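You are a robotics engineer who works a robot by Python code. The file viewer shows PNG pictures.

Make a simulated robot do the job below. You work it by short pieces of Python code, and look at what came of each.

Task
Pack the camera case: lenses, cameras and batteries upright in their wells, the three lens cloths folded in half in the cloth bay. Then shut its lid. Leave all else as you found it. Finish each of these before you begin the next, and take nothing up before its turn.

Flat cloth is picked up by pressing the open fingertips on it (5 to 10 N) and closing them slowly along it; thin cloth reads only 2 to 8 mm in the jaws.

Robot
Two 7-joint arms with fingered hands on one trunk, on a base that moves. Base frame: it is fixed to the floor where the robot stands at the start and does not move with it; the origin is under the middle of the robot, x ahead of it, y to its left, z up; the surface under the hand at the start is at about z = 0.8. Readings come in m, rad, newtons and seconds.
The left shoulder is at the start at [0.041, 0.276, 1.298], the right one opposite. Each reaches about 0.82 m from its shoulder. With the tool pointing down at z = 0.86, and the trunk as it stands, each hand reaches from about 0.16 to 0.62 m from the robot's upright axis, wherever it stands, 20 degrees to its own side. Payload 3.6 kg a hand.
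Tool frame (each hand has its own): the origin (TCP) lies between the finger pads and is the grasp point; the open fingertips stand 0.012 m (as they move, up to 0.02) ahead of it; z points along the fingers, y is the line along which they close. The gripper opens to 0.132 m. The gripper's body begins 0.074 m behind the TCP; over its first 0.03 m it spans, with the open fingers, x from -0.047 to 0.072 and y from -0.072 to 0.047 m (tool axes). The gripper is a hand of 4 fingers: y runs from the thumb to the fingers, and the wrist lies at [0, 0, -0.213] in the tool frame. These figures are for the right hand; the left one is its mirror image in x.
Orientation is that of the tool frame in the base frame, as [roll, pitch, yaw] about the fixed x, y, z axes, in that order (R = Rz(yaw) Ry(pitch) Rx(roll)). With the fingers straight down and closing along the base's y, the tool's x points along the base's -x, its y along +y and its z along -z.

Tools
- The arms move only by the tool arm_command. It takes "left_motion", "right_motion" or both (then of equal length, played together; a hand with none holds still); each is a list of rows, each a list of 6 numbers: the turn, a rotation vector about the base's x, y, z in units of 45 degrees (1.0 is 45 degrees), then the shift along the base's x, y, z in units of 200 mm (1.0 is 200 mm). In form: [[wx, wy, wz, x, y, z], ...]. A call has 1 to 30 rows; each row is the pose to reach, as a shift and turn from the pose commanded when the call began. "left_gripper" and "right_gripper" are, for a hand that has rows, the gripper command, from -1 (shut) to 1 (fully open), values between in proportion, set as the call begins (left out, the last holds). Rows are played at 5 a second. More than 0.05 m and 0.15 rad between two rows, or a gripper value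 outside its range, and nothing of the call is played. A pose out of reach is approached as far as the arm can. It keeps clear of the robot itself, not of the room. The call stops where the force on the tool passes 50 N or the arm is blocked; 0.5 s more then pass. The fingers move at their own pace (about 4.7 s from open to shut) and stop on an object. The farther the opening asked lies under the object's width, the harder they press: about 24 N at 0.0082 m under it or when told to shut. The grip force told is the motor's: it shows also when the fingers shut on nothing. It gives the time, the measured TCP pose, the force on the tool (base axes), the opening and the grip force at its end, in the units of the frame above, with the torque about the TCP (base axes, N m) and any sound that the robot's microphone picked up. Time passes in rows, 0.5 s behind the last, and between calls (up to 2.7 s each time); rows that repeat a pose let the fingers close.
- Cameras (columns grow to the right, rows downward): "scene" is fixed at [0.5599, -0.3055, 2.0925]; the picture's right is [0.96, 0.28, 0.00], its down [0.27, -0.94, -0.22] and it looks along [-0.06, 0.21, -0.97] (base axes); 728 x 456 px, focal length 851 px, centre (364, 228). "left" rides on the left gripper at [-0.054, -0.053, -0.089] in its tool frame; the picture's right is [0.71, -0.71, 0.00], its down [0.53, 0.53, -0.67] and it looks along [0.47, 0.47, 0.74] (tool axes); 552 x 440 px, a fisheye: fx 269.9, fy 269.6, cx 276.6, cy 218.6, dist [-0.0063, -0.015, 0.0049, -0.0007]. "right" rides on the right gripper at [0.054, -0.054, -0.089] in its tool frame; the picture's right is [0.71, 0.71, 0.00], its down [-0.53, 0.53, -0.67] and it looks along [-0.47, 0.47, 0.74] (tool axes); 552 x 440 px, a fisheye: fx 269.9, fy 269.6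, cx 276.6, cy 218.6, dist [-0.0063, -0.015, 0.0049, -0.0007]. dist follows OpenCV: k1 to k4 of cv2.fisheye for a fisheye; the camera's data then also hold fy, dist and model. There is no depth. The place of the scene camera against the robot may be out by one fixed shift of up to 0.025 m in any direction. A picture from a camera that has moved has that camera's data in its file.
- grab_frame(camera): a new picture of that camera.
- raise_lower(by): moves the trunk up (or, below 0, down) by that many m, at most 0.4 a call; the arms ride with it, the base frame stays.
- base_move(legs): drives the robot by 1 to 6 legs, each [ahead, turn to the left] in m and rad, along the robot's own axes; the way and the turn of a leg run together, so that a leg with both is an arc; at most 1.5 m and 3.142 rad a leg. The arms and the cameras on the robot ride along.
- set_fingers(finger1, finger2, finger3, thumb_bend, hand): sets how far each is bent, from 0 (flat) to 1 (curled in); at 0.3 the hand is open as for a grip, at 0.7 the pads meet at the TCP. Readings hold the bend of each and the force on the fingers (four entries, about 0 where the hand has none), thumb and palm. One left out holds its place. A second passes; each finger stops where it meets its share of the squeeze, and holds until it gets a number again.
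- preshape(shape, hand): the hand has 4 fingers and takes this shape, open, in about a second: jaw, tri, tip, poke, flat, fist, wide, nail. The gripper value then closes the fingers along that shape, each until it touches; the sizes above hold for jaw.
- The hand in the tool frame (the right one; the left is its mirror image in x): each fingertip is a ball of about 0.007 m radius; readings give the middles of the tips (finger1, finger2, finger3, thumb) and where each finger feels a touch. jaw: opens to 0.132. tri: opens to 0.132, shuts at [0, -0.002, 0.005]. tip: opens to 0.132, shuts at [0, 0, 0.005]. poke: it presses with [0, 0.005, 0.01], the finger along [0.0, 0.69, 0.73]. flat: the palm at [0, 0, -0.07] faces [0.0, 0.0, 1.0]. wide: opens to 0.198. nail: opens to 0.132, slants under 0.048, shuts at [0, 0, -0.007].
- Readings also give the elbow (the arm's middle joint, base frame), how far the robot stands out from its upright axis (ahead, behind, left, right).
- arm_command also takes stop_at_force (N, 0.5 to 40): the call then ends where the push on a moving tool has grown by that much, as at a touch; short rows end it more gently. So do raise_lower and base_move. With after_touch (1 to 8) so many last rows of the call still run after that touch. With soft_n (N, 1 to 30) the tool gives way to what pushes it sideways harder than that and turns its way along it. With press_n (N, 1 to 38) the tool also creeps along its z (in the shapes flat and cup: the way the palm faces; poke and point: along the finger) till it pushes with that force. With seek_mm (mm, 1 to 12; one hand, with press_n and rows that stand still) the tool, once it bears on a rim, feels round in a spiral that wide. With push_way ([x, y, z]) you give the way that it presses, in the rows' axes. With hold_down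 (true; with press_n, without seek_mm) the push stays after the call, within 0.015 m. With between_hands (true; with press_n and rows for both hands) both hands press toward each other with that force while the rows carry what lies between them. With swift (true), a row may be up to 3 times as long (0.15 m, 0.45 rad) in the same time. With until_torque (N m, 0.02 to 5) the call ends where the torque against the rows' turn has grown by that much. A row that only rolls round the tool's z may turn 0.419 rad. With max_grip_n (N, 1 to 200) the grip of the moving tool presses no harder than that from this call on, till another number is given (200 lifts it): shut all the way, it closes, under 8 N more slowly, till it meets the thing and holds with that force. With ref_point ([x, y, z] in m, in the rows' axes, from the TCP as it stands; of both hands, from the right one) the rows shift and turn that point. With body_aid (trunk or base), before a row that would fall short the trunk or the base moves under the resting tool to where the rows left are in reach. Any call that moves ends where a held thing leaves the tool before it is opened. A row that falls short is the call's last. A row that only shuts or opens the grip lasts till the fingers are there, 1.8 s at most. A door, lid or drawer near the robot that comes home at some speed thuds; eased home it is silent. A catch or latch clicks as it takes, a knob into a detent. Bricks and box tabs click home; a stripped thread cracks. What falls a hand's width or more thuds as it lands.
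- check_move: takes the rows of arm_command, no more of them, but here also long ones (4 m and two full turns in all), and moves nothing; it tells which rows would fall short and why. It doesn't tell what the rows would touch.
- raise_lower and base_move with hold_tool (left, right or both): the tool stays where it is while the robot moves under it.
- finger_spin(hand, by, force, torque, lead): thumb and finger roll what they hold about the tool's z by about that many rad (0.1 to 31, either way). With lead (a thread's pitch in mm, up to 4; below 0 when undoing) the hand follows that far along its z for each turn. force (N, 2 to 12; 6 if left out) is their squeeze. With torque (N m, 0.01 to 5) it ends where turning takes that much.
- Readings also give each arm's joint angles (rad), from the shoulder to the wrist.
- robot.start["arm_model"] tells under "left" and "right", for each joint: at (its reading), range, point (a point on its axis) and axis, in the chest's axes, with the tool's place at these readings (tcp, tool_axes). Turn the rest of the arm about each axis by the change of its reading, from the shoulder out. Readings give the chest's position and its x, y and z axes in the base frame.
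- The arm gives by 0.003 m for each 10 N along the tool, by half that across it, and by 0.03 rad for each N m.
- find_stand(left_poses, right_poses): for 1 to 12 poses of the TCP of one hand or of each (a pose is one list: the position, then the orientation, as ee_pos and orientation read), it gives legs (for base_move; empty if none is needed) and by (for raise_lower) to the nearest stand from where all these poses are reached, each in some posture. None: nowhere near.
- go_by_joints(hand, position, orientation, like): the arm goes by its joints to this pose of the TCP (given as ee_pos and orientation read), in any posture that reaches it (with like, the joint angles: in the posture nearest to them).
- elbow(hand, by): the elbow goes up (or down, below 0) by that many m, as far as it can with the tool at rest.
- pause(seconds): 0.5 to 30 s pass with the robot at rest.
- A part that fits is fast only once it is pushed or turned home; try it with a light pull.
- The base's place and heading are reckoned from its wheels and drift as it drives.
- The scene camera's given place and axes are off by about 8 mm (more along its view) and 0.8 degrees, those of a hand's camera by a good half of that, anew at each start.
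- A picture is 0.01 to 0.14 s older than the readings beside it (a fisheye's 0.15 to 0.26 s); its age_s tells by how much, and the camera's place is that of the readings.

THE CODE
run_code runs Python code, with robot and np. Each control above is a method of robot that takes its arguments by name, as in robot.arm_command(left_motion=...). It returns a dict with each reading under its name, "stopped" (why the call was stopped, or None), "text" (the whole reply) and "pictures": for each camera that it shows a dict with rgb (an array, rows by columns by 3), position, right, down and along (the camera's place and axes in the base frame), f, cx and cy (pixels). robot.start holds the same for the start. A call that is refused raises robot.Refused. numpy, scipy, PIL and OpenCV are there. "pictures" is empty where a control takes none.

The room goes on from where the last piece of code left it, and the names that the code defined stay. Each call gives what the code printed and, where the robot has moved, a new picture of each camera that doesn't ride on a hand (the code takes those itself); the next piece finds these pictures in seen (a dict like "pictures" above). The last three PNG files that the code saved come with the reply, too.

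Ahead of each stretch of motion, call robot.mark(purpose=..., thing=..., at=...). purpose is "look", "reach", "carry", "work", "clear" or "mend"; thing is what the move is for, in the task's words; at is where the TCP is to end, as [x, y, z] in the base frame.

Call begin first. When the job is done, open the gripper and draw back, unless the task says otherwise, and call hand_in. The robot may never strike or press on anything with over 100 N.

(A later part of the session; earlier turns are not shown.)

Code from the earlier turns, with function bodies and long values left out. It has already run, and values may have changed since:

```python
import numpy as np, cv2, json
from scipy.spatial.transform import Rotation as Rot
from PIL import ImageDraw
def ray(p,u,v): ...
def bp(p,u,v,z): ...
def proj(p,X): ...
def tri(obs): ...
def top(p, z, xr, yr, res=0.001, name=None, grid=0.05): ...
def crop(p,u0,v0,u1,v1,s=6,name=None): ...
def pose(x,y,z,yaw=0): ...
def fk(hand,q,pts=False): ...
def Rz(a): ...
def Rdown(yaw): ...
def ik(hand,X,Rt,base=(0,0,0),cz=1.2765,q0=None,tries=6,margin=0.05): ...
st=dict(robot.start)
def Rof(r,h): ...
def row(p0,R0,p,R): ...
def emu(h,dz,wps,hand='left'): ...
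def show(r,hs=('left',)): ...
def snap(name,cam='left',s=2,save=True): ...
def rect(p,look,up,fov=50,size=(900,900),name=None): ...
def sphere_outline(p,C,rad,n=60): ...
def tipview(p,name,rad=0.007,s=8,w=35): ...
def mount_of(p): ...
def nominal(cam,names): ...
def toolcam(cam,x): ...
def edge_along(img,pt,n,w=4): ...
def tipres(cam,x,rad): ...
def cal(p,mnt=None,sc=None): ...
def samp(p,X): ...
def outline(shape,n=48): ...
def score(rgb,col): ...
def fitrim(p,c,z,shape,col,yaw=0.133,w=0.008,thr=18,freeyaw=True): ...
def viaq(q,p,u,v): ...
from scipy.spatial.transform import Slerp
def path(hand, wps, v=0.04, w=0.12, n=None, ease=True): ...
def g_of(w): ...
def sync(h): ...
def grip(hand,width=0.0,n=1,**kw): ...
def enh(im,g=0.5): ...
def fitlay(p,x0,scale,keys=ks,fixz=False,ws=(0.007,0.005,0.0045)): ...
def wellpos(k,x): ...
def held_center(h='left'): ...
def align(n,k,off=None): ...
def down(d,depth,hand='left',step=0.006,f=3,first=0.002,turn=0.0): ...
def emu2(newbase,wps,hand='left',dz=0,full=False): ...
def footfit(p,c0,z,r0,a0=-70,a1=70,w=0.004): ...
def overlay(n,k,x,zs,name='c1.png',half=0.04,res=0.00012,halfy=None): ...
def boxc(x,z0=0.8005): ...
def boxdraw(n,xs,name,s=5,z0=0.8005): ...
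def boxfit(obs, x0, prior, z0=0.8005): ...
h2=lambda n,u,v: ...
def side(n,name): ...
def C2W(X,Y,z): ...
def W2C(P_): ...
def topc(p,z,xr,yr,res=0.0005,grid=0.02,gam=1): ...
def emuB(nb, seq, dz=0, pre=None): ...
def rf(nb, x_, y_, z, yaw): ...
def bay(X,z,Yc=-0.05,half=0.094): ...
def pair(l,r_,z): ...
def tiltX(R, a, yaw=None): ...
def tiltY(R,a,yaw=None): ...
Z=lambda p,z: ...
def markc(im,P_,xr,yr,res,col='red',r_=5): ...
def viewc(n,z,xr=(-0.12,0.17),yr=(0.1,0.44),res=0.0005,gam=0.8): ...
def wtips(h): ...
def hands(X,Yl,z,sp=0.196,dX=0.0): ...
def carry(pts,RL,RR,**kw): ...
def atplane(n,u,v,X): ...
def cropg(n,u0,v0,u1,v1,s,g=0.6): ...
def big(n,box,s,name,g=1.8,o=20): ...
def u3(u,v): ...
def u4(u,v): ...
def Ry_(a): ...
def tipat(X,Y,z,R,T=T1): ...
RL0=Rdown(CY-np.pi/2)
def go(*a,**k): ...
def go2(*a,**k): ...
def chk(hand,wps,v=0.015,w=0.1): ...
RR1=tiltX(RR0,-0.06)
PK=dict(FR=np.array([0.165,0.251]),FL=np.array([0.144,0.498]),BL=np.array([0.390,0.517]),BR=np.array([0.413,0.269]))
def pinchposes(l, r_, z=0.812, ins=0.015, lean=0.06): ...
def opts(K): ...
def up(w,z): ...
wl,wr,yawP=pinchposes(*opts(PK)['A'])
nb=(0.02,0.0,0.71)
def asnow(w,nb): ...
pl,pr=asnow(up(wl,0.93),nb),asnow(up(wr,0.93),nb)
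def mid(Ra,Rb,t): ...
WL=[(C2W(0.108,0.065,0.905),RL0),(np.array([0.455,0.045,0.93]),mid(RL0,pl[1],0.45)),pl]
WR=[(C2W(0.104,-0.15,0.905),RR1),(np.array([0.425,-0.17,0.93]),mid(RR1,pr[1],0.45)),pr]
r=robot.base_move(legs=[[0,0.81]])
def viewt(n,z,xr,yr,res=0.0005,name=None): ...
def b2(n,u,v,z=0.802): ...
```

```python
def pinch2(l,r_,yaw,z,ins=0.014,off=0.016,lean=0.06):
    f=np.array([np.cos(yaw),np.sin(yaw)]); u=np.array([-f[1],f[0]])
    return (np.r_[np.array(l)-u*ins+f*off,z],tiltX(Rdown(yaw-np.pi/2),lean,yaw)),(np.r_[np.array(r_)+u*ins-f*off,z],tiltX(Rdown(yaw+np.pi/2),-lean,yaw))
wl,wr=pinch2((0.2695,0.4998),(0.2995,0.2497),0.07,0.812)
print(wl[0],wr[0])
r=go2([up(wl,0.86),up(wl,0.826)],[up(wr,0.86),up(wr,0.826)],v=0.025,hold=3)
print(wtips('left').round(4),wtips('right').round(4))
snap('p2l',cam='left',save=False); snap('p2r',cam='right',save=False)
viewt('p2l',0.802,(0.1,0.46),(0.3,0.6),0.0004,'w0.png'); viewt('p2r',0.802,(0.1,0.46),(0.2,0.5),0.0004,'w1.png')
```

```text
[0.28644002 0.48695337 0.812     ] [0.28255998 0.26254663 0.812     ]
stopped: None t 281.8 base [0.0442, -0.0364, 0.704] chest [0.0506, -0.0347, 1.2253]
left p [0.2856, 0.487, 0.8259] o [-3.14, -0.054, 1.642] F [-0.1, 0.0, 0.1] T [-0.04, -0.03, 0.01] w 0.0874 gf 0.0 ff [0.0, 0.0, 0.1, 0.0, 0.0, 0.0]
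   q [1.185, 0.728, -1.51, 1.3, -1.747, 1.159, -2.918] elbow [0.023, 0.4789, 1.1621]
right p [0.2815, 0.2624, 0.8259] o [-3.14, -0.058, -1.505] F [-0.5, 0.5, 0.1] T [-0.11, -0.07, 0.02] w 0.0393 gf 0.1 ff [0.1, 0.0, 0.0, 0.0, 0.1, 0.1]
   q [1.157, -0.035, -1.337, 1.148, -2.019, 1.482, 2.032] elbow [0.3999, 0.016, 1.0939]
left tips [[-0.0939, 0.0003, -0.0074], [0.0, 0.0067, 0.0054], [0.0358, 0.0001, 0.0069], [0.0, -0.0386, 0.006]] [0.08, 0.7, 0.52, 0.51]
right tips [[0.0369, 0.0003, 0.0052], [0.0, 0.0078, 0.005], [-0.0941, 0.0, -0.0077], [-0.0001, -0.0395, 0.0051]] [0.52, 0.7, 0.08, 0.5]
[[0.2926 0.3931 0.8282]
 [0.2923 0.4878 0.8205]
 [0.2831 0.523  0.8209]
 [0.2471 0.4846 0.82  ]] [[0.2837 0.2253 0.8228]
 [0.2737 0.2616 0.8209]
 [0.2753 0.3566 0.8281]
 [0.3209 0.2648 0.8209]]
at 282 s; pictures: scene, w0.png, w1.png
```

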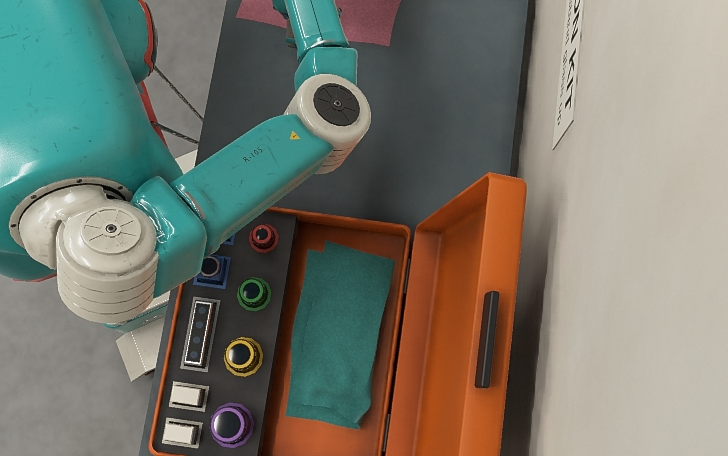

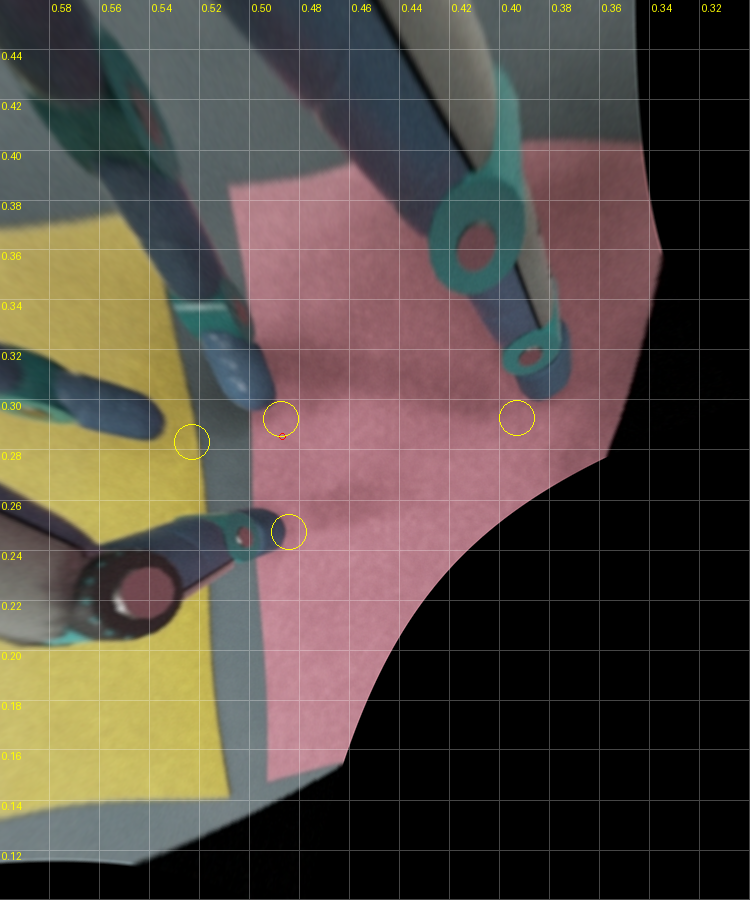

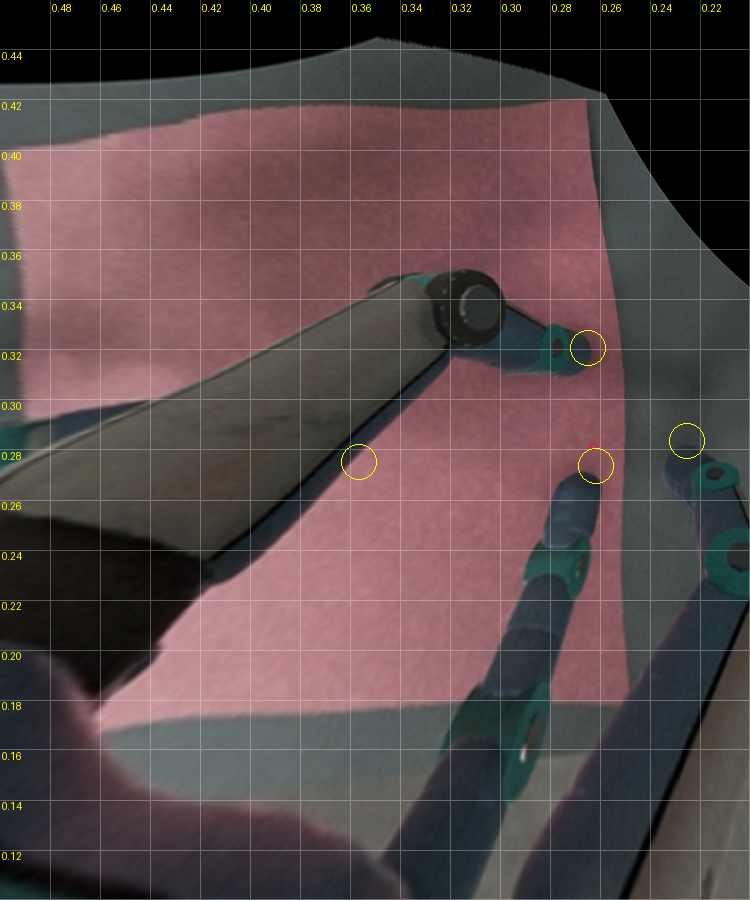

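```python
wl,_=pinch2((0.269,0.4995),(0.2995,0.2497),0.07,0.816,lean=0.10)
_,wr=pinch2((0.269,0.4995),(0.3015,0.2505),0.07,0.817,lean=0.07)
r=go2([wl],[wr],v=0.008,check=False)
Z6=[[0]*6]
r=robot.arm_command(left_motion=Z6*5,right_motion=Z6*5,press_n=6); show(r,('left','right'))
print(wtips('left').round(4),wtips('right').round(4))
```

```text
stopped: None t 282.8 base [0.0442, -0.0365, 0.704] chest [0.0505, -0.0349, 1.2253]
left p [0.2857, 0.4866, 0.8163] o [3.14, -0.103, 1.641] F [-0.3, -0.1, 0.3] T [-0.01, -0.05, 0.01] w 0.0874 gf 0.0 ff [0.0, 0.0, 0.0, 0.0, 0.0, 0.1]
   q [1.183, 0.71, -1.538, 1.307, -1.806, 1.145, -2.864] elbow [0.027, 0.4771, 1.1581]
right p [0.2841, 0.2629, 0.8171] o [-3.138, -0.068, -1.505] F [-0.5, 0.5, 0.0] T [-0.1, -0.05, 0.02] w 0.0393 gf 0.0 ff [0.0, 0.0, 0.1, 0.1, 0.1, 0.0]
   q [1.152, -0.051, -1.346, 1.105, -2.019, 1.47, 2.009] elbow [0.3959, 0.017, 1.091]
left tips [[-0.0939, 0.0003, -0.0074], [0.0, 0.0067, 0.0054], [0.0358, 0.0001, 0.0069], [0.0, -0.0386, 0.006]] [0.08, 0.7, 0.52, 0.51]
right tips [[0.0369, 0.0003, 0.0052], [0.0, 0.0078, 0.005], [-0.0941, 0.0, -0.0077], [-0.0001, -0.0395, 0.0051]] [0.52, 0.7, 0.08, 0.5]
stopped: None t 283.9 base [0.0442, -0.0365, 0.704] chest [0.0499, -0.0358, 1.2256]
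left p [0.286, 0.4878, 0.8102] o [3.14, -0.105, 1.643] F [0.0, -0.2, 6.2] T [0.0, 0.11, 0.0] w 0.0874 gf 0.0 ff [0.0, 0.1, 0.0, 0.0, 0.0, 0.1]
   q [1.175, 0.696, -1.539, 1.279, -1.808, 1.136, -2.876] elbow [0.0292, 0.4741, 1.1537]
right p [0.2826, 0.2625, 0.8114] o [-3.14, -0.065, -1.503] F [-1.8, -1.6, 6.6] T [-0.07, -0.09, 0.02] w 0.0396 gf 0.0 ff [0.1, 0.0, 0.0, 0.1, 0.0, 0.0]
   q [1.143, -0.059, -1.353, 1.084, -2.023, 1.454, 1.998] elbow [0.393, 0.018, 1.0889]
[[0.2931 0.3939 0.8077]
 [0.2927 0.4888 0.8048]
 [0.2835 0.524  0.8071]
 [0.2468 0.4859 0.8054]] [[0.2848 0.2254 0.8086]
 [0.2763 0.262  0.8063]
 [0.2762 0.3567 0.813 ]
 [0.322  0.2649 0.8064]]
at 284 s; pictures: scene
```

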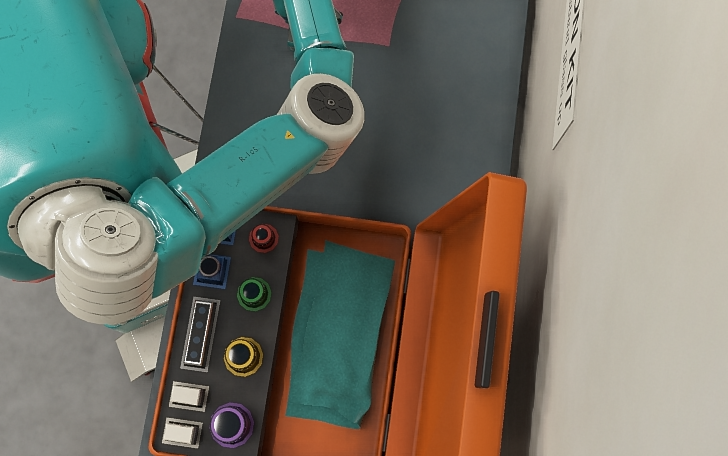

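```python
robot.mark(purpose='work',thing='pink lens cloth (pinch its middle line)',at=[float(v) for v in st['left_ee_pos']])
r=robot.set_fingers(hand='left',thumb_bend=0.73)
r=robot.set_fingers(hand='right',thumb_bend=0.73); show(r,('left','right'))
r=robot.arm_command(left_motion=Z6*10,right_motion=Z6*10,press_n=6); show(r,('left','right'))
print(r['left_bend'],r['right_bend'],r['left_fingertips'],r['right_fingertips'])
snap('p3l',cam='left'); snap('p3r',cam='right')
```

```text
stopped: None t 286.5 base [0.0442, -0.0365, 0.704] chest [0.0503, -0.0353, 1.2254]
left p [0.2858, 0.488, 0.8091] o [3.137, -0.103, 1.643] F [-1.9, -0.4, 5.7] T [0.0, -0.05, 0.0] w 0.0795 gf 0.1 ff [0.1, 0.0, 0.1, 0.1, 0.0, 0.0]
   q [1.173, 0.7, -1.539, 1.283, -1.812, 1.131, -2.875] elbow [0.0279, 0.4751, 1.153]
right p [0.2868, 0.2637, 0.8118] o [-3.124, -0.066, -1.501] F [3.5, 0.8, 6.3] T [-0.02, -0.14, 0.03] w 0.0231 gf 0.1 ff [0.0, 0.0, 0.1, 0.0, 0.1, 0.0]
   q [1.15, -0.059, -1.356, 1.082, -2.03, 1.459, 1.998] elbow [0.393, 0.0191, 1.0902]
stopped: None t 288.7 base [0.0442, -0.0365, 0.704] chest [0.0501, -0.0352, 1.2255]
left p [0.2859, 0.4881, 0.8089] o [3.135, -0.103, 1.643] F [-1.7, -0.8, 6.7] T [0.0, -0.04, 0.0] w 0.0795 gf 0.1 ff [0.0, 0.0, 0.1, 0.1, 0.0, 0.1]
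   q [1.171, 0.698, -1.539, 1.283, -1.812, 1.129, -2.875] elbow [0.0279, 0.4751, 1.153]
right p [0.2845, 0.2633, 0.8105] o [-3.14, -0.066, -1.497] F [0.7, 1.9, 4.6] T [-0.04, -0.06, 0.02] w 0.0221 gf 0.1 ff [0.1, 0.1, 0.1, 0.1, 0.1, 0.1]
   q [1.143, -0.058, -1.353, 1.082, -2.023, 1.452, 1.99] elbow [0.394, 0.0169, 1.0889]
[0.08, 0.71, 0.52, 0.71] [0.52, 0.71, 0.08, 0.7] [[-0.0939, 0.0003, -0.0074], [0.0005, 0.0048, 0.0043], [0.0358, 0.0001, 0.0069], [0.0, -0.0042, 0.0043]] [[0.0369, 0.0003, 0.0052], [0.0002, 0.0049, 0.0041], [-0.0941, 0.0, -0.0077], [-0.0002, -0.0049, 0.0036]]
at 289 s; pictures: scene, p3l.png, p3r.png
```

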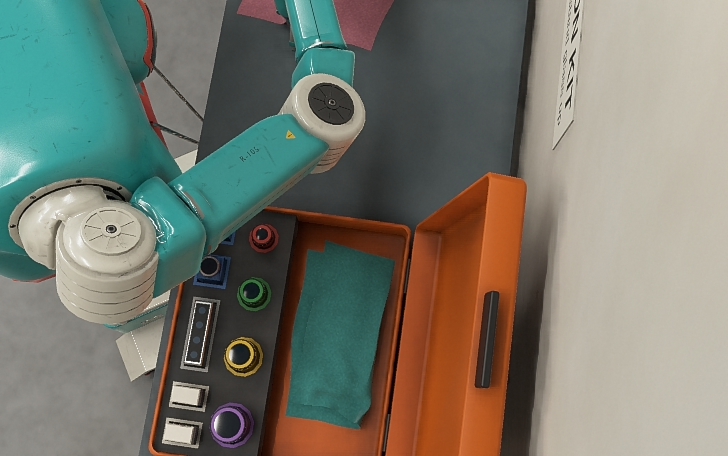

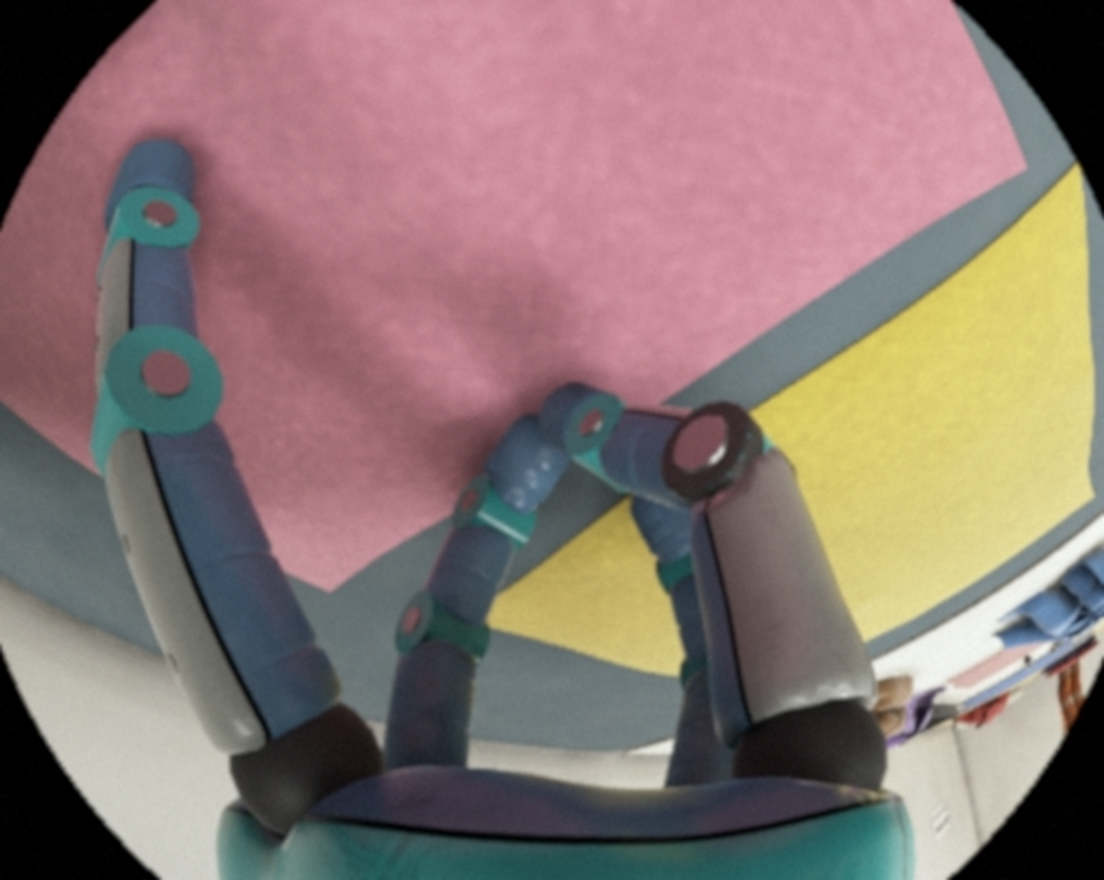

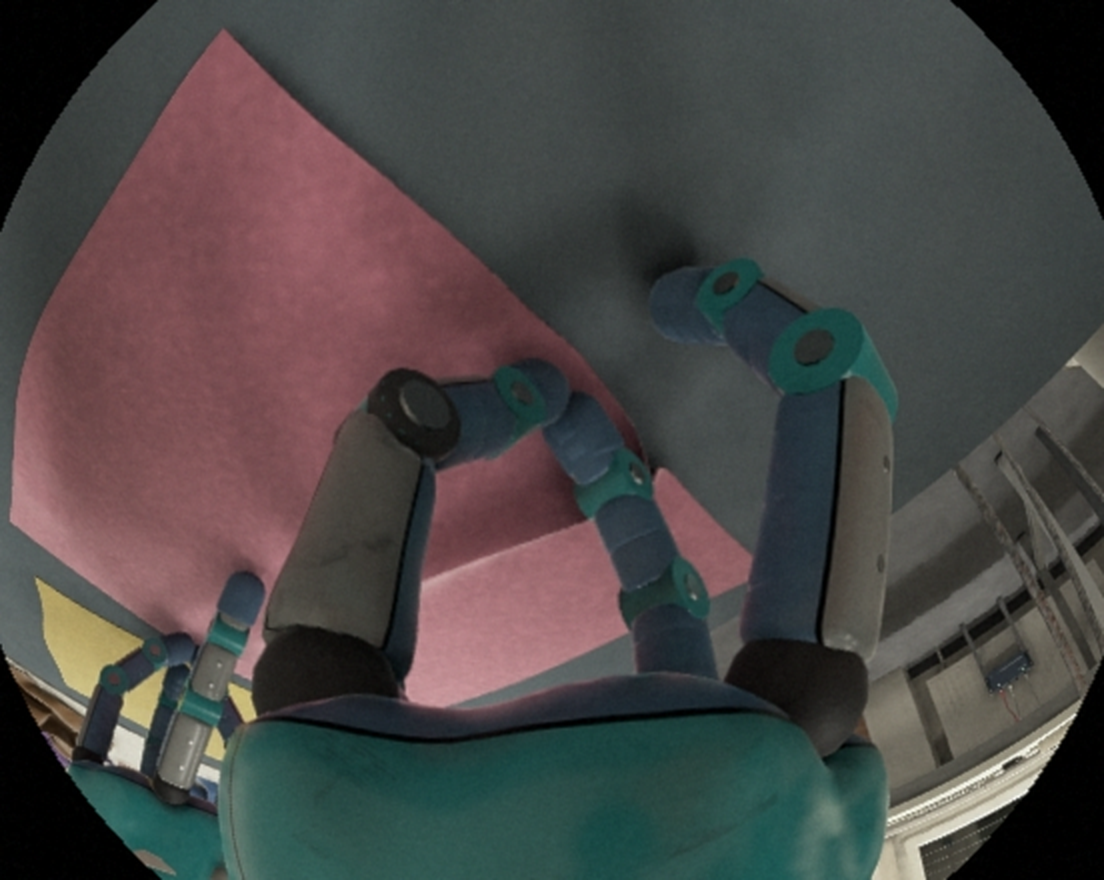

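```python
viewt('p3l',0.800,(0.1,0.46),(0.3,0.6),0.0004,'w0.png'); viewt('p3r',0.801,(0.1,0.46),(0.2,0.56),0.0004,'w1.png')
print(st['left_touch'] if 'left_touch' in st else None, st.get('right_touch'))
print(st['text'][:1500])
```

```text
[None, [0.0005, 0.0243, -0.0028], None, None] None
clock: 288.7
left_ee_pos: [0.2859, 0.4881, 0.8089]
left_orientation: [3.135, -0.103, 1.643]
left_ft_force: [-1.7, -0.8, 6.7]
left_mean force: [-1.58, -0.58, 5.85]
left_ft_torque: [0.0, -0.04, 0.0]
left_grip_width: 0.0795
left_gripper_force: 0.1
left_shape: fingers
left_bend: [0.08, 0.71, 0.52, 0.71]
left_finger forces: [0.0, 0.0, 0.1, 0.1, 0.0, 0.1]
left_fingertips: [[-0.0939, 0.0003, -0.0074], [0.0005, 0.0048, 0.0043], [0.0358, 0.0001, 0.0069], [0.0, -0.0042, 0.0043]]
left_joint angles: [1.171, 0.698, -1.539, 1.283, -1.812, 1.129, -2.875]
left_elbow: [0.0279, 0.4751, 1.153]
right_ee_pos: [0.2845, 0.2633, 0.8105]
right_orientation: [-3.14, -0.066, -1.497]
right_ft_force: [0.7, 1.9, 4.6]
right_mean force: [1.83, 1.5, 5.83]
right_ft_torque: [-0.04, -0.06, 0.02]
right_grip_width: 0.0221
right_gripper_force: 0.1
right_shape: fingers
right_bend: [0.52, 0.71, 0.08, 0.7]
right_finger forces: [0.1, 0.1, 0.1, 0.1, 0.1, 0.1]
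right_fingertips: [[0.0369, 0.0003, 0.0052], [0.0002, 0.0049, 0.0041], [-0.0941, 0.0, -0.0077], [-0.0002, -0.0049, 0.0036]]
right_joint angles: [1.143, -0.058, -1.353, 1.082, -2.023, 1.452, 1.99]
right_elbow: [0.394, 0.0169, 1.0889]
left joints allow a turn about the tool's z of: [0.0, -6.283]
right joints allow a turn about the tool's z of: [1.047, -5.061]
trunk travel left (down, up): [-0.503, 0.173]
robot x, y, heading: [0.0442, -0.0365, 0.704]
stands out: [0.57, 0.26, 0.48, 0.36]
chest position: [0.0501, -0.0352, 1.2255]
chest axes: [[0.7624, 0.647, -0.0099], [
at 289 s; pictures: w0.png, w1.png
```

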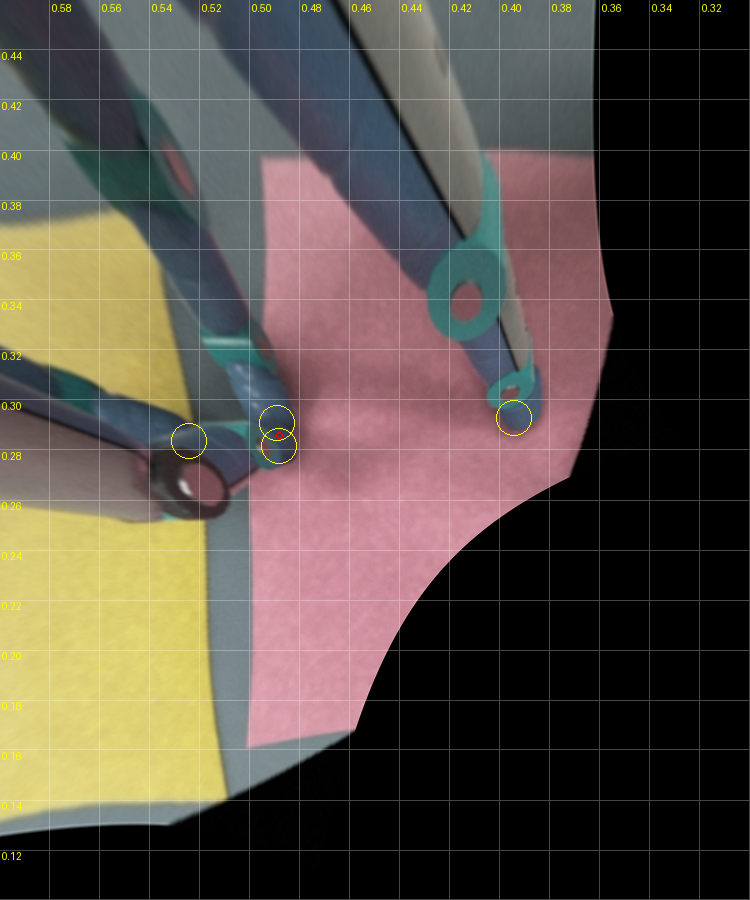

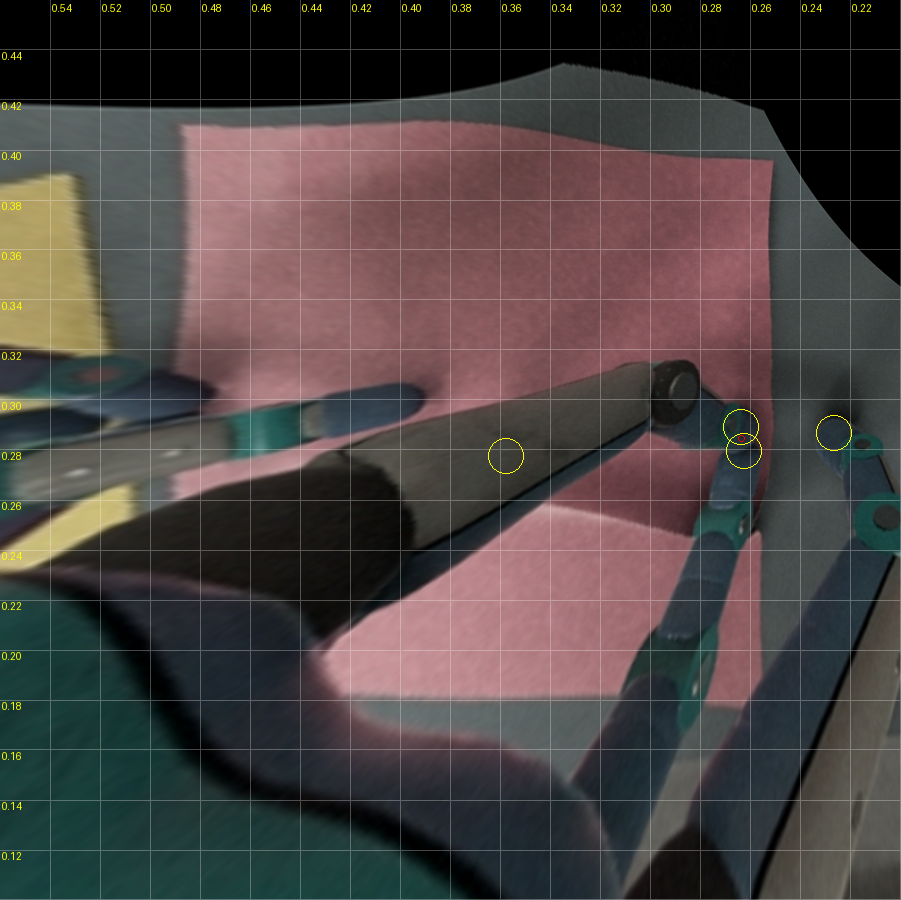

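```python
robot.mark(purpose='mend',thing='pink lens cloth (pinch anew)',at=[0.295,0.483,0.812])
for k in ('left_touch','right_touch'): st.pop(k,None)
sync('left'); sync('right')
RLq,RRq=Rdown(0.03-np.pi/2),Rdown(0.03+np.pi/2)
r=go2([(np.array([0.288,0.486,0.826]),RLq)],[(np.array([0.283,0.264,0.828]),RRq)],v=0.008,check=False)
robot.set_fingers(hand='left',finger3=0.18,thumb_bend=0.42,finger2=0.70)
r=robot.set_fingers(hand='right',finger1=0.18,thumb_bend=0.42,finger2=0.70); show(r,('left','right'))
```

```text
stopped: stopped in row 3 (left hand): the held thing left the tool; the commanded pose is now the measured one t 289.6 base [0.0442, -0.0365, 0.704] chest [0.0504, -0.0348, 1.2255]
left p [0.2874, 0.4863, 0.818] o [-3.138, -0.03, 1.609] F [-0.3, -0.1, -0.1] T [-0.01, -0.06, 0.01] w 0.0795 gf 0.0 ff [0.1, 0.1, 0.0, 0.0, 0.1, 0.1]
   q [1.173, 0.709, -1.504, 1.255, -1.719, 1.148, -2.99] elbow [0.0259, 0.4759, 1.1561]
right p [0.2831, 0.2631, 0.8195] o [-3.14, -0.022, -1.527] F [-0.4, 0.2, -0.1] T [-0.04, -0.05, 0.01] w 0.0221 gf 0.0 ff [0.0, 0.1, 0.0, 0.1, 0.0, 0.0]
   q [1.14, -0.016, -1.346, 1.178, -2.047, 1.447, 2.065] elbow [0.405, 0.011, 1.089]
  >> stopped in row 3 (left hand): the held thing left the tool; the commanded pose is now the measured one
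left tips [[-0.0939, 0.0003, -0.0074], [0.0001, 0.008, 0.0059], [0.0358, 0.0001, 0.0069], [-0.0001, -0.0028, 0.0028]] [0.08, 0.69, 0.52, 0.72]
right tips [[0.0369, 0.0003, 0.0052], [-0.0002, 0.0068, 0.0061], [-0.0941, 0.0, -0.0077], [-0.0003, -0.0039, 0.0036]] [0.52, 0.69, 0.08, 0.72]
stopped: None t 292.2 base [0.0442, -0.0365, 0.704] chest [0.0505, -0.0347, 1.2256]
left p [0.2875, 0.4864, 0.8178] o [-3.138, -0.03, 1.611] F [-0.3, -0.1, -0.1] T [0.0, -0.06, 0.0] w 0.0934 gf 0.0 ff [0.0, 0.1, 0.0, 0.1, 0.0, 0.0]
   q [1.173, 0.709, -1.504, 1.253, -1.721, 1.148, -2.99] elbow [0.0259, 0.4759, 1.1561]
right p [0.2831, 0.2631, 0.8193] o [-3.14, -0.022, -1.526] F [-0.5, 0.2, -0.1] T [-0.06, -0.07, 0.02] w 0.0752 gf 0.0 ff [0.1, 0.0, 0.0, 0.0, 0.0, 0.0]
   q [1.14, -0.016, -1.346, 1.176, -2.046, 1.447, 2.063] elbow [0.405, 0.011, 1.089]
at 292 s; pictures: scene
```

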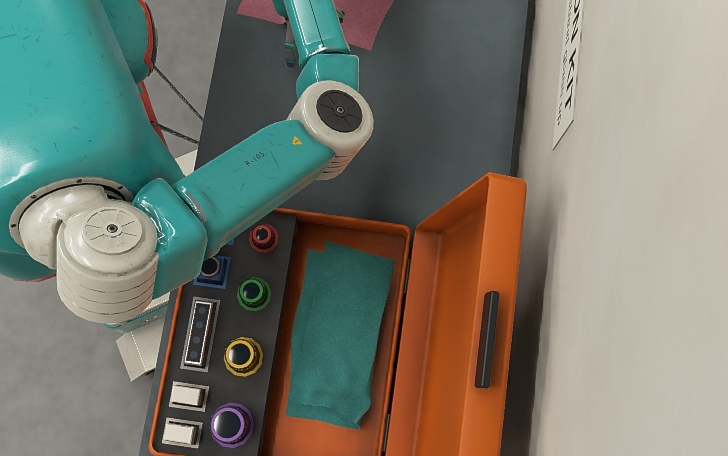

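```python
r=robot.pause(seconds=0.5); show(r,('left','right'))
print(r['left_bend'],r['right_bend'],r['left_fingertips'],r['right_fingertips'])
snap('p4l',cam='left',save=False); snap('p4r',cam='right')
viewt('p4l',0.799,(0.1,0.46),(0.3,0.6),0.0004,'w0.png'); viewt('p4r',0.801,(0.1,0.46),(0.2,0.56),0.0004,'w1.png')
```

```text
stopped: None t 292.7 base [0.0442, -0.0365, 0.704] chest [0.0505, -0.0347, 1.2256]
left p [0.2875, 0.4864, 0.8178] o [-3.138, -0.03, 1.611] F [-0.3, 0.0, -0.1] T [-0.02, -0.06, 0.01] w 0.0934 gf 0.0 ff [0.1, 0.0, 0.2, 0.1, 0.0, 0.0]
   q [1.173, 0.709, -1.504, 1.253, -1.721, 1.148, -2.99] elbow [0.0259, 0.4759, 1.1561]
right p [0.2831, 0.2631, 0.8193] o [-3.14, -0.022, -1.526] F [-0.5, 0.1, -0.2] T [-0.05, -0.06, 0.02] w 0.0809 gf 0.1 ff [0.0, 0.0, 0.1, 0.1, 0.0, 0.1]
   q [1.14, -0.016, -1.346, 1.176, -2.046, 1.447, 2.063] elbow [0.405, 0.011, 1.089]
[0.08, 0.7, 0.18, 0.43] [0.24, 0.7, 0.08, 0.43] [[-0.0939, 0.0003, -0.0074], [0.0002, 0.0063, 0.005], [0.0853, -0.0005, -0.0004], [-0.0005, -0.0531, 0.0064]] [[0.0807, 0.0, 0.0012], [-0.0002, 0.0068, 0.0061], [-0.0941, 0.0, -0.0077], [0.0003, -0.0532, 0.0054]]
at 293 s; pictures: scene, p4r.png, w0.png, w1.png
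```

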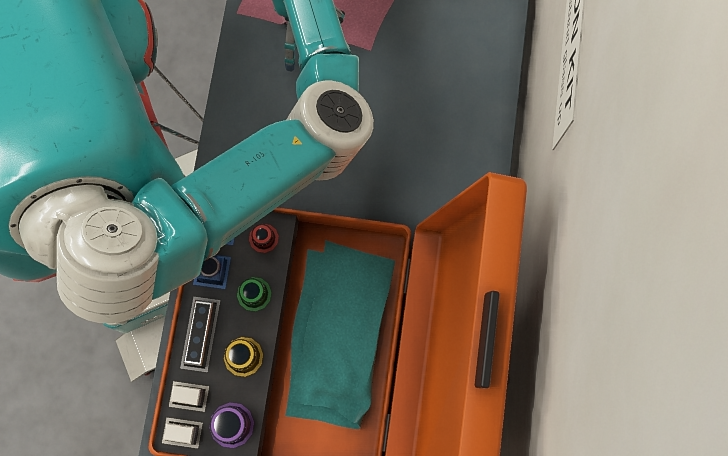

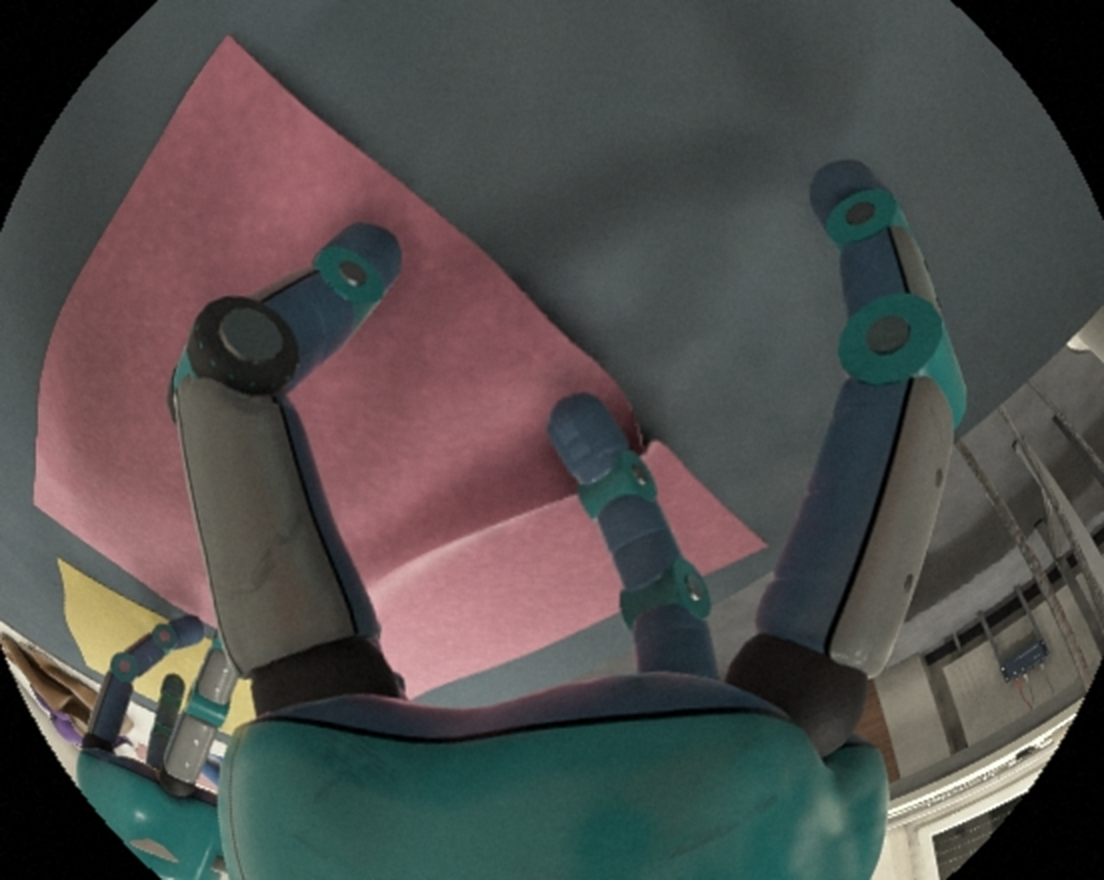

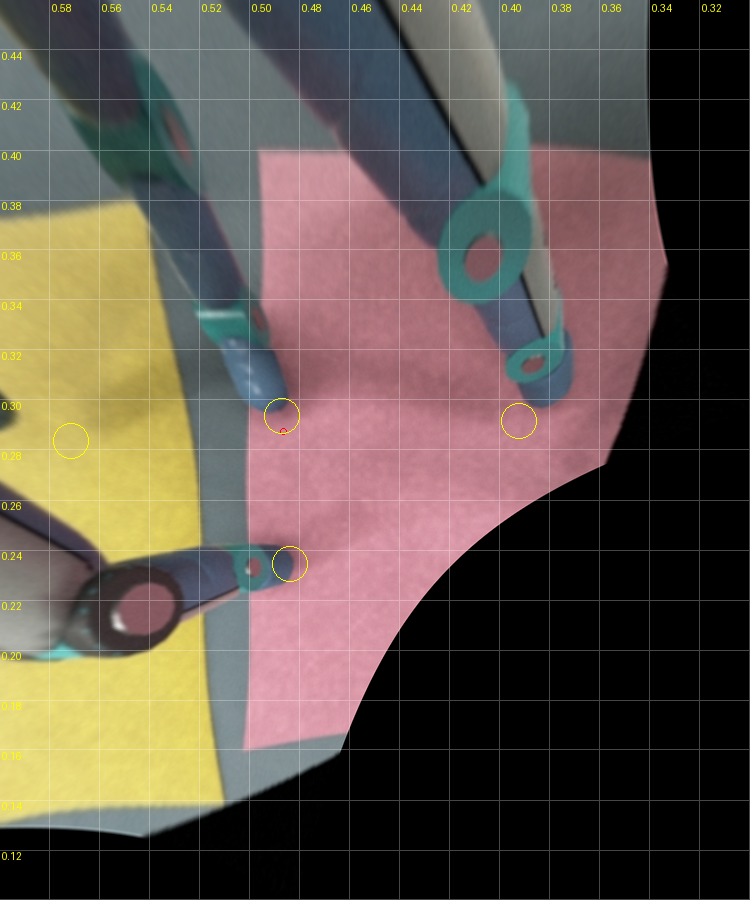

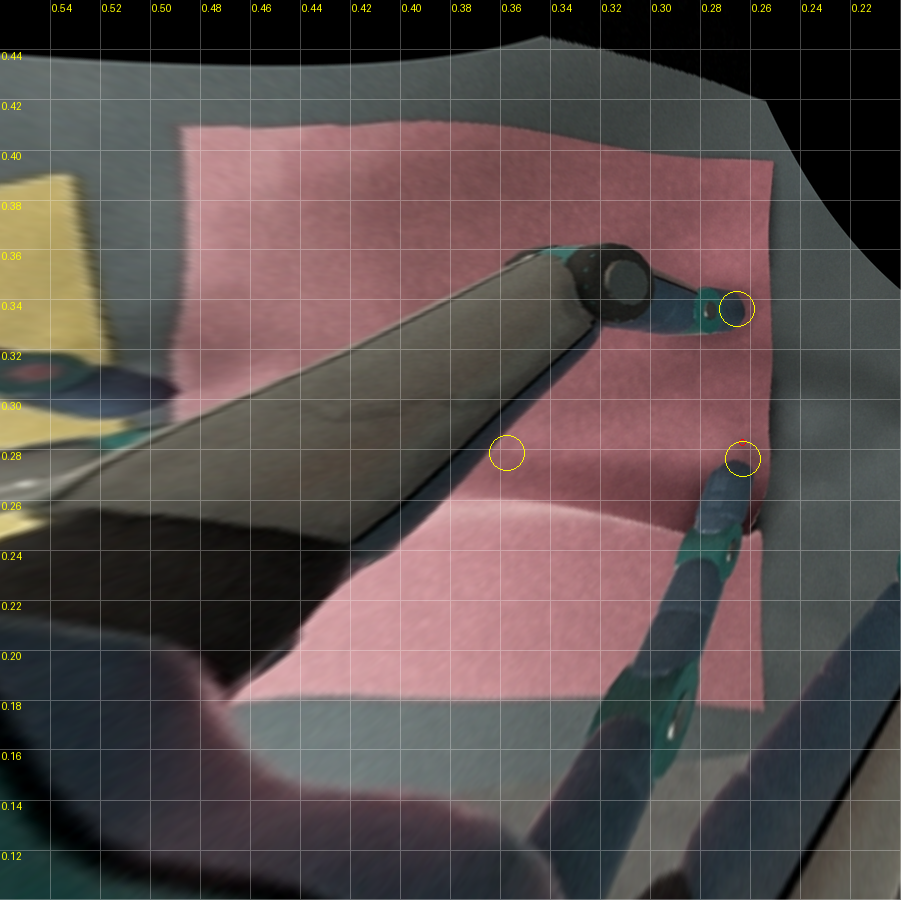

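```python
sync('left'); sync('right')
RLq=tiltY(tiltX(Rdown(0.04-np.pi/2),0.025,0.04),0.035,0.04)
r=go('left',[(np.array([0.303,0.484,0.8165]),RLq)],v=0.008)
r=robot.arm_command(left_motion=Z6*5,press_n=8); show(r,('left',)); print(wtips('left').round(4))
r=robot.set_fingers(hand='left',thumb_bend=0.56); show(r,('left',))
r=robot.arm_command(left_motion=Z6*4,press_n=8); show(r,('left',)); print(r['left_bend'],r['left_fingertips'],wtips('left').round(4))
snap('p5l',cam='left'); viewt('p5l',0.799,(0.1,0.46),(0.3,0.6),0.0004,'w0.png')
```

```text
CHECK: left hand would fall short: row 4 (row 4: joint 7 at its end (1 is at the shoulder); short by 0.004 m and 0.017 rad; another posture of the arm reaches the last pose; with body_aid the robot looks for a place from which the rows are in reach)
left fingertips at the last pose, as now bent (base frame): [[0.307, 0.39, 0.822], [0.31, 0.484, 0.811], [0.3, 0.569, 0.82], [0.25, 0.482, 0.812]]
Traceback (most recent call last):
  File "code129", line 3, in <module>
    r=go('left',[(np.array([0.303,0.484,0.8165]),RLq)],v=0.008)
  File "code110", line 4, in go
    if r is None: raise RuntimeError('not reachable')
                  ^^^^^^^^^^^^^^^^^^^^^^^^^^^^^^^^^^^
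RuntimeError: not reachable
at 293 s; pictures: scene
```

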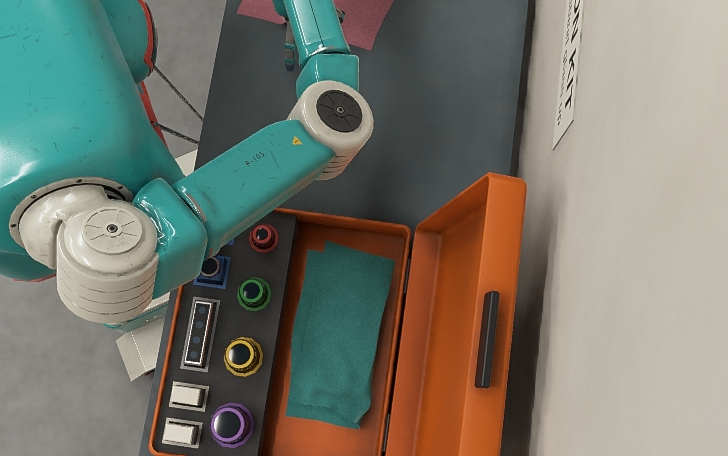

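```python
RLq=tiltY(tiltX(Rdown(0.10-np.pi/2),0.04,0.10),0.035,0.10)
print(chk('left',[(np.array([0.303,0.485,0.8165]),RLq),(np.array([0.303,0.485,0.806]),RLq)]))
r=go('left',[(np.array([0.303,0.485,0.8165]),RLq)],v=0.008)
r=robot.arm_command(left_motion=Z6*5,press_n=8); show(r,('left',)); print(wtips('left').round(4))
r=robot.set_fingers(hand='left',thumb_bend=0.56); show(r,('left',))
r=robot.arm_command(left_motion=Z6*4,press_n=8); show(r,('left',)); print(r['left_bend'],r['left_fingertips'],wtips('left').round(4))
snap('p5l',cam='left'); viewt('p5l',0.799,(0.1,0.46),(0.3,0.6),0.0004,'w0.png')
```

```text
ok
stopped: None t 293.9 base [0.0442, -0.0365, 0.704] chest [0.0505, -0.0348, 1.2256]
left p [0.3031, 0.4851, 0.8172] o [-3.107, -0.038, 1.672] F [-0.4, 0.1, -0.1] T [-0.02, -0.07, 0.0] w 0.0934 gf 0.1 ff [0.1, 0.0, 0.1, 0.0, 0.0, 0.0]
   q [1.192, 0.63, -1.503, 1.14, -1.698, 1.19, -2.965] elbow [0.0469, 0.464, 1.1521]
stopped: None t 295.4 base [0.0442, -0.0365, 0.704] chest [0.0505, -0.0351, 1.2256]
left p [0.3047, 0.4859, 0.8089] o [-3.112, -0.038, 1.672] F [2.3, 1.0, 7.0] T [-0.01, -0.1, 0.02] w 0.0934 gf 0.1 ff [0.0, 0.1, 0.0, 0.1, 0.0, 0.0]
   q [1.18, 0.614, -1.504, 1.112, -1.703, 1.173, -2.979] elbow [0.049, 0.4611, 1.1468]
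[[0.3147 0.3923 0.8127]
 [0.3101 0.4867 0.8051]
 [0.2956 0.5706 0.8126]
 [0.2517 0.4802 0.8041]]
stopped: None t 296.2 base [0.0442, -0.0365, 0.704] chest [0.0502, -0.0355, 1.2254]
left p [0.3034, 0.4855, 0.8098] o [-3.108, -0.038, 1.672] F [0.0, 0.2, 8.3] T [-0.02, -0.02, 0.02] w 0.0855 gf 0.0 ff [0.0, 0.0, 0.0, 0.0, 0.0, 0.0]
   q [1.182, 0.614, -1.504, 1.112, -1.702, 1.178, -2.979] elbow [0.049, 0.4611, 1.1468]
stopped: None t 297.2 base [0.0442, -0.0365, 0.704] chest [0.0502, -0.0355, 1.2254]
left p [0.3034, 0.4855, 0.8097] o [-3.108, -0.038, 1.672] F [-0.1, 0.3, 8.3] T [-0.01, 0.0, 0.02] w 0.0851 gf 0.0 ff [0.1, 0.0, 0.1, 0.0, 0.0, 0.0]
   q [1.182, 0.614, -1.504, 1.112, -1.702, 1.178, -2.979] elbow [0.05, 0.4609, 1.147]
[0.08, 0.7, 0.18, 0.55] [[-0.0939, 0.0003, -0.0074], [-0.0001, 0.0061, 0.0043], [0.0853, -0.0005, -0.0004], [0.0001, -0.0328, 0.0063]] [[0.3135 0.3919 0.8135]
 [0.3093 0.4862 0.8052]
 [0.2943 0.5702 0.8134]
 [0.2705 0.4825 0.8045]]
at 297 s; pictures: scene, p5l.png, w0.png
```

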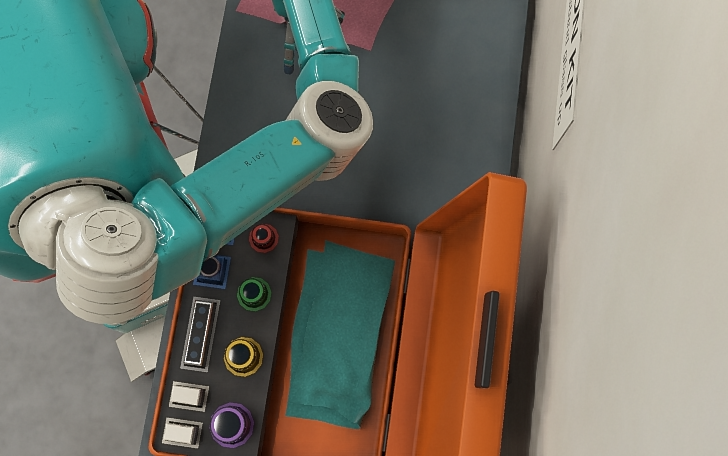

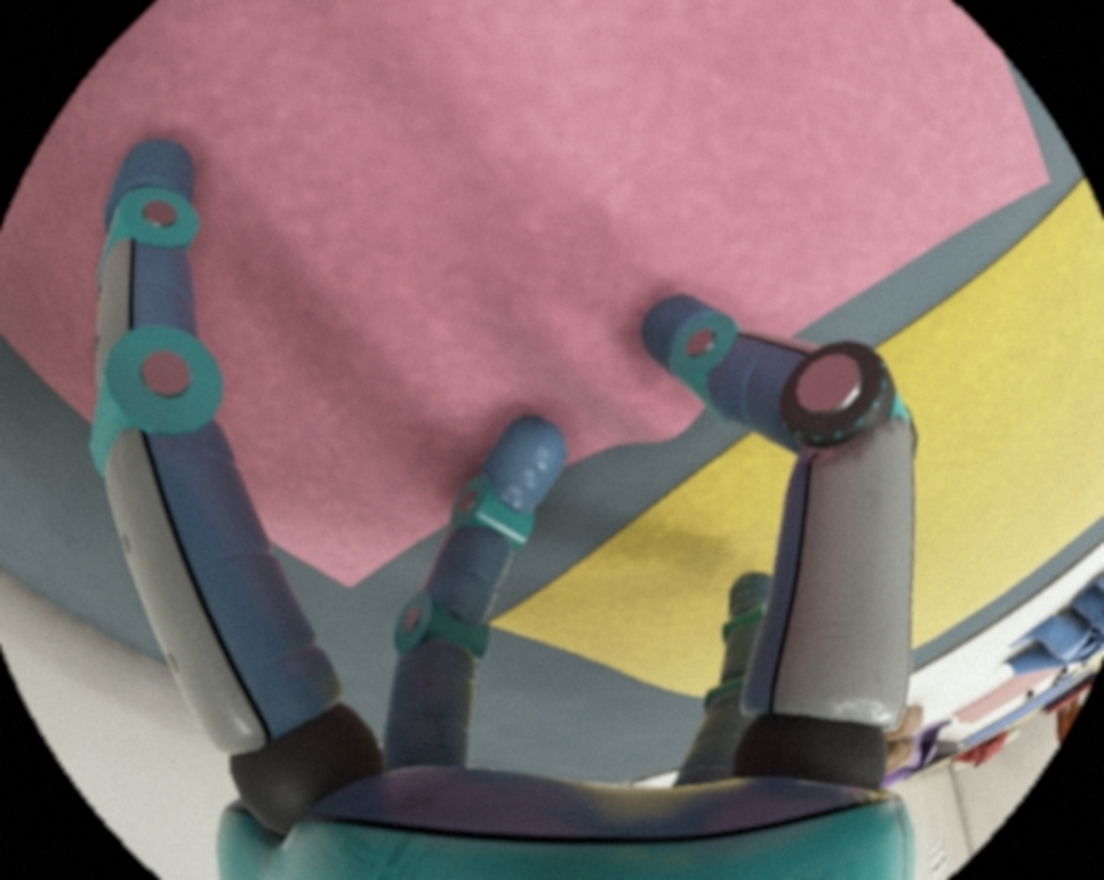

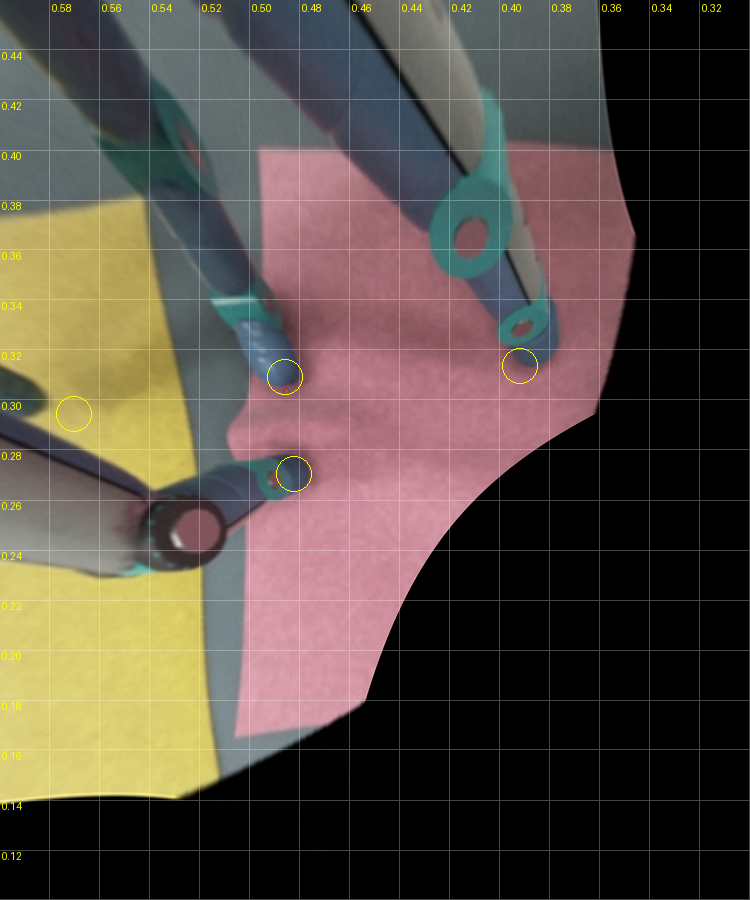

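```python
r=robot.set_fingers(hand='left',thumb_bend=0.73); show(r,('left',))
r=robot.arm_command(left_motion=Z6*6,press_n=8); show(r,('left',)); print(r['left_bend'],r['left_fingertips'],wtips('left').round(4))
snap('p6l',cam='left'); snap('p6r',cam='right',save=False); viewt('p6l',0.799,(0.1,0.46),(0.3,0.6),0.0004,'w0.png'); viewt('p6r',0.801,(0.1,0.46),(0.2,0.56),0.0004,'w1.png')
```

```text
stopped: None t 298.5 base [0.0442, -0.0365, 0.704] chest [0.0494, -0.0358, 1.2254]
left p [0.3009, 0.4853, 0.81] o [-3.1, -0.039, 1.672] F [-5.2, -0.5, 9.7] T [-0.01, 0.02, -0.01] w 0.0799 gf 0.0 ff [0.0, 0.1, 0.0, 0.0, 0.0, 0.0]
   q [1.182, 0.614, -1.506, 1.112, -1.698, 1.187, -2.979] elbow [0.05, 0.4609, 1.147]
stopped: None t 299.8 base [0.0442, -0.0365, 0.704] chest [0.0496, -0.0356, 1.2255]
left p [0.3011, 0.4853, 0.8099] o [-3.103, -0.038, 1.672] F [-5.1, -0.3, 8.1] T [-0.01, 0.02, 0.0] w 0.0799 gf 0.0 ff [0.0, 0.0, 0.1, 0.0, 0.0, 0.0]
   q [1.182, 0.618, -1.506, 1.117, -1.7, 1.182, -2.978] elbow [0.049, 0.4612, 1.1471]
[0.08, 0.71, 0.18, 0.69] [[-0.0939, 0.0003, -0.0074], [-0.0001, 0.0061, 0.0043], [0.0853, -0.0005, -0.0004], [-0.0006, -0.0081, 0.0048]] [[0.3112 0.3917 0.8137]
 [0.307  0.486  0.8054]
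 [0.292  0.57   0.8136]
 [0.2929 0.484  0.8054]]
at 300 s; pictures: scene, p6l.png, w0.png, w1.png
```

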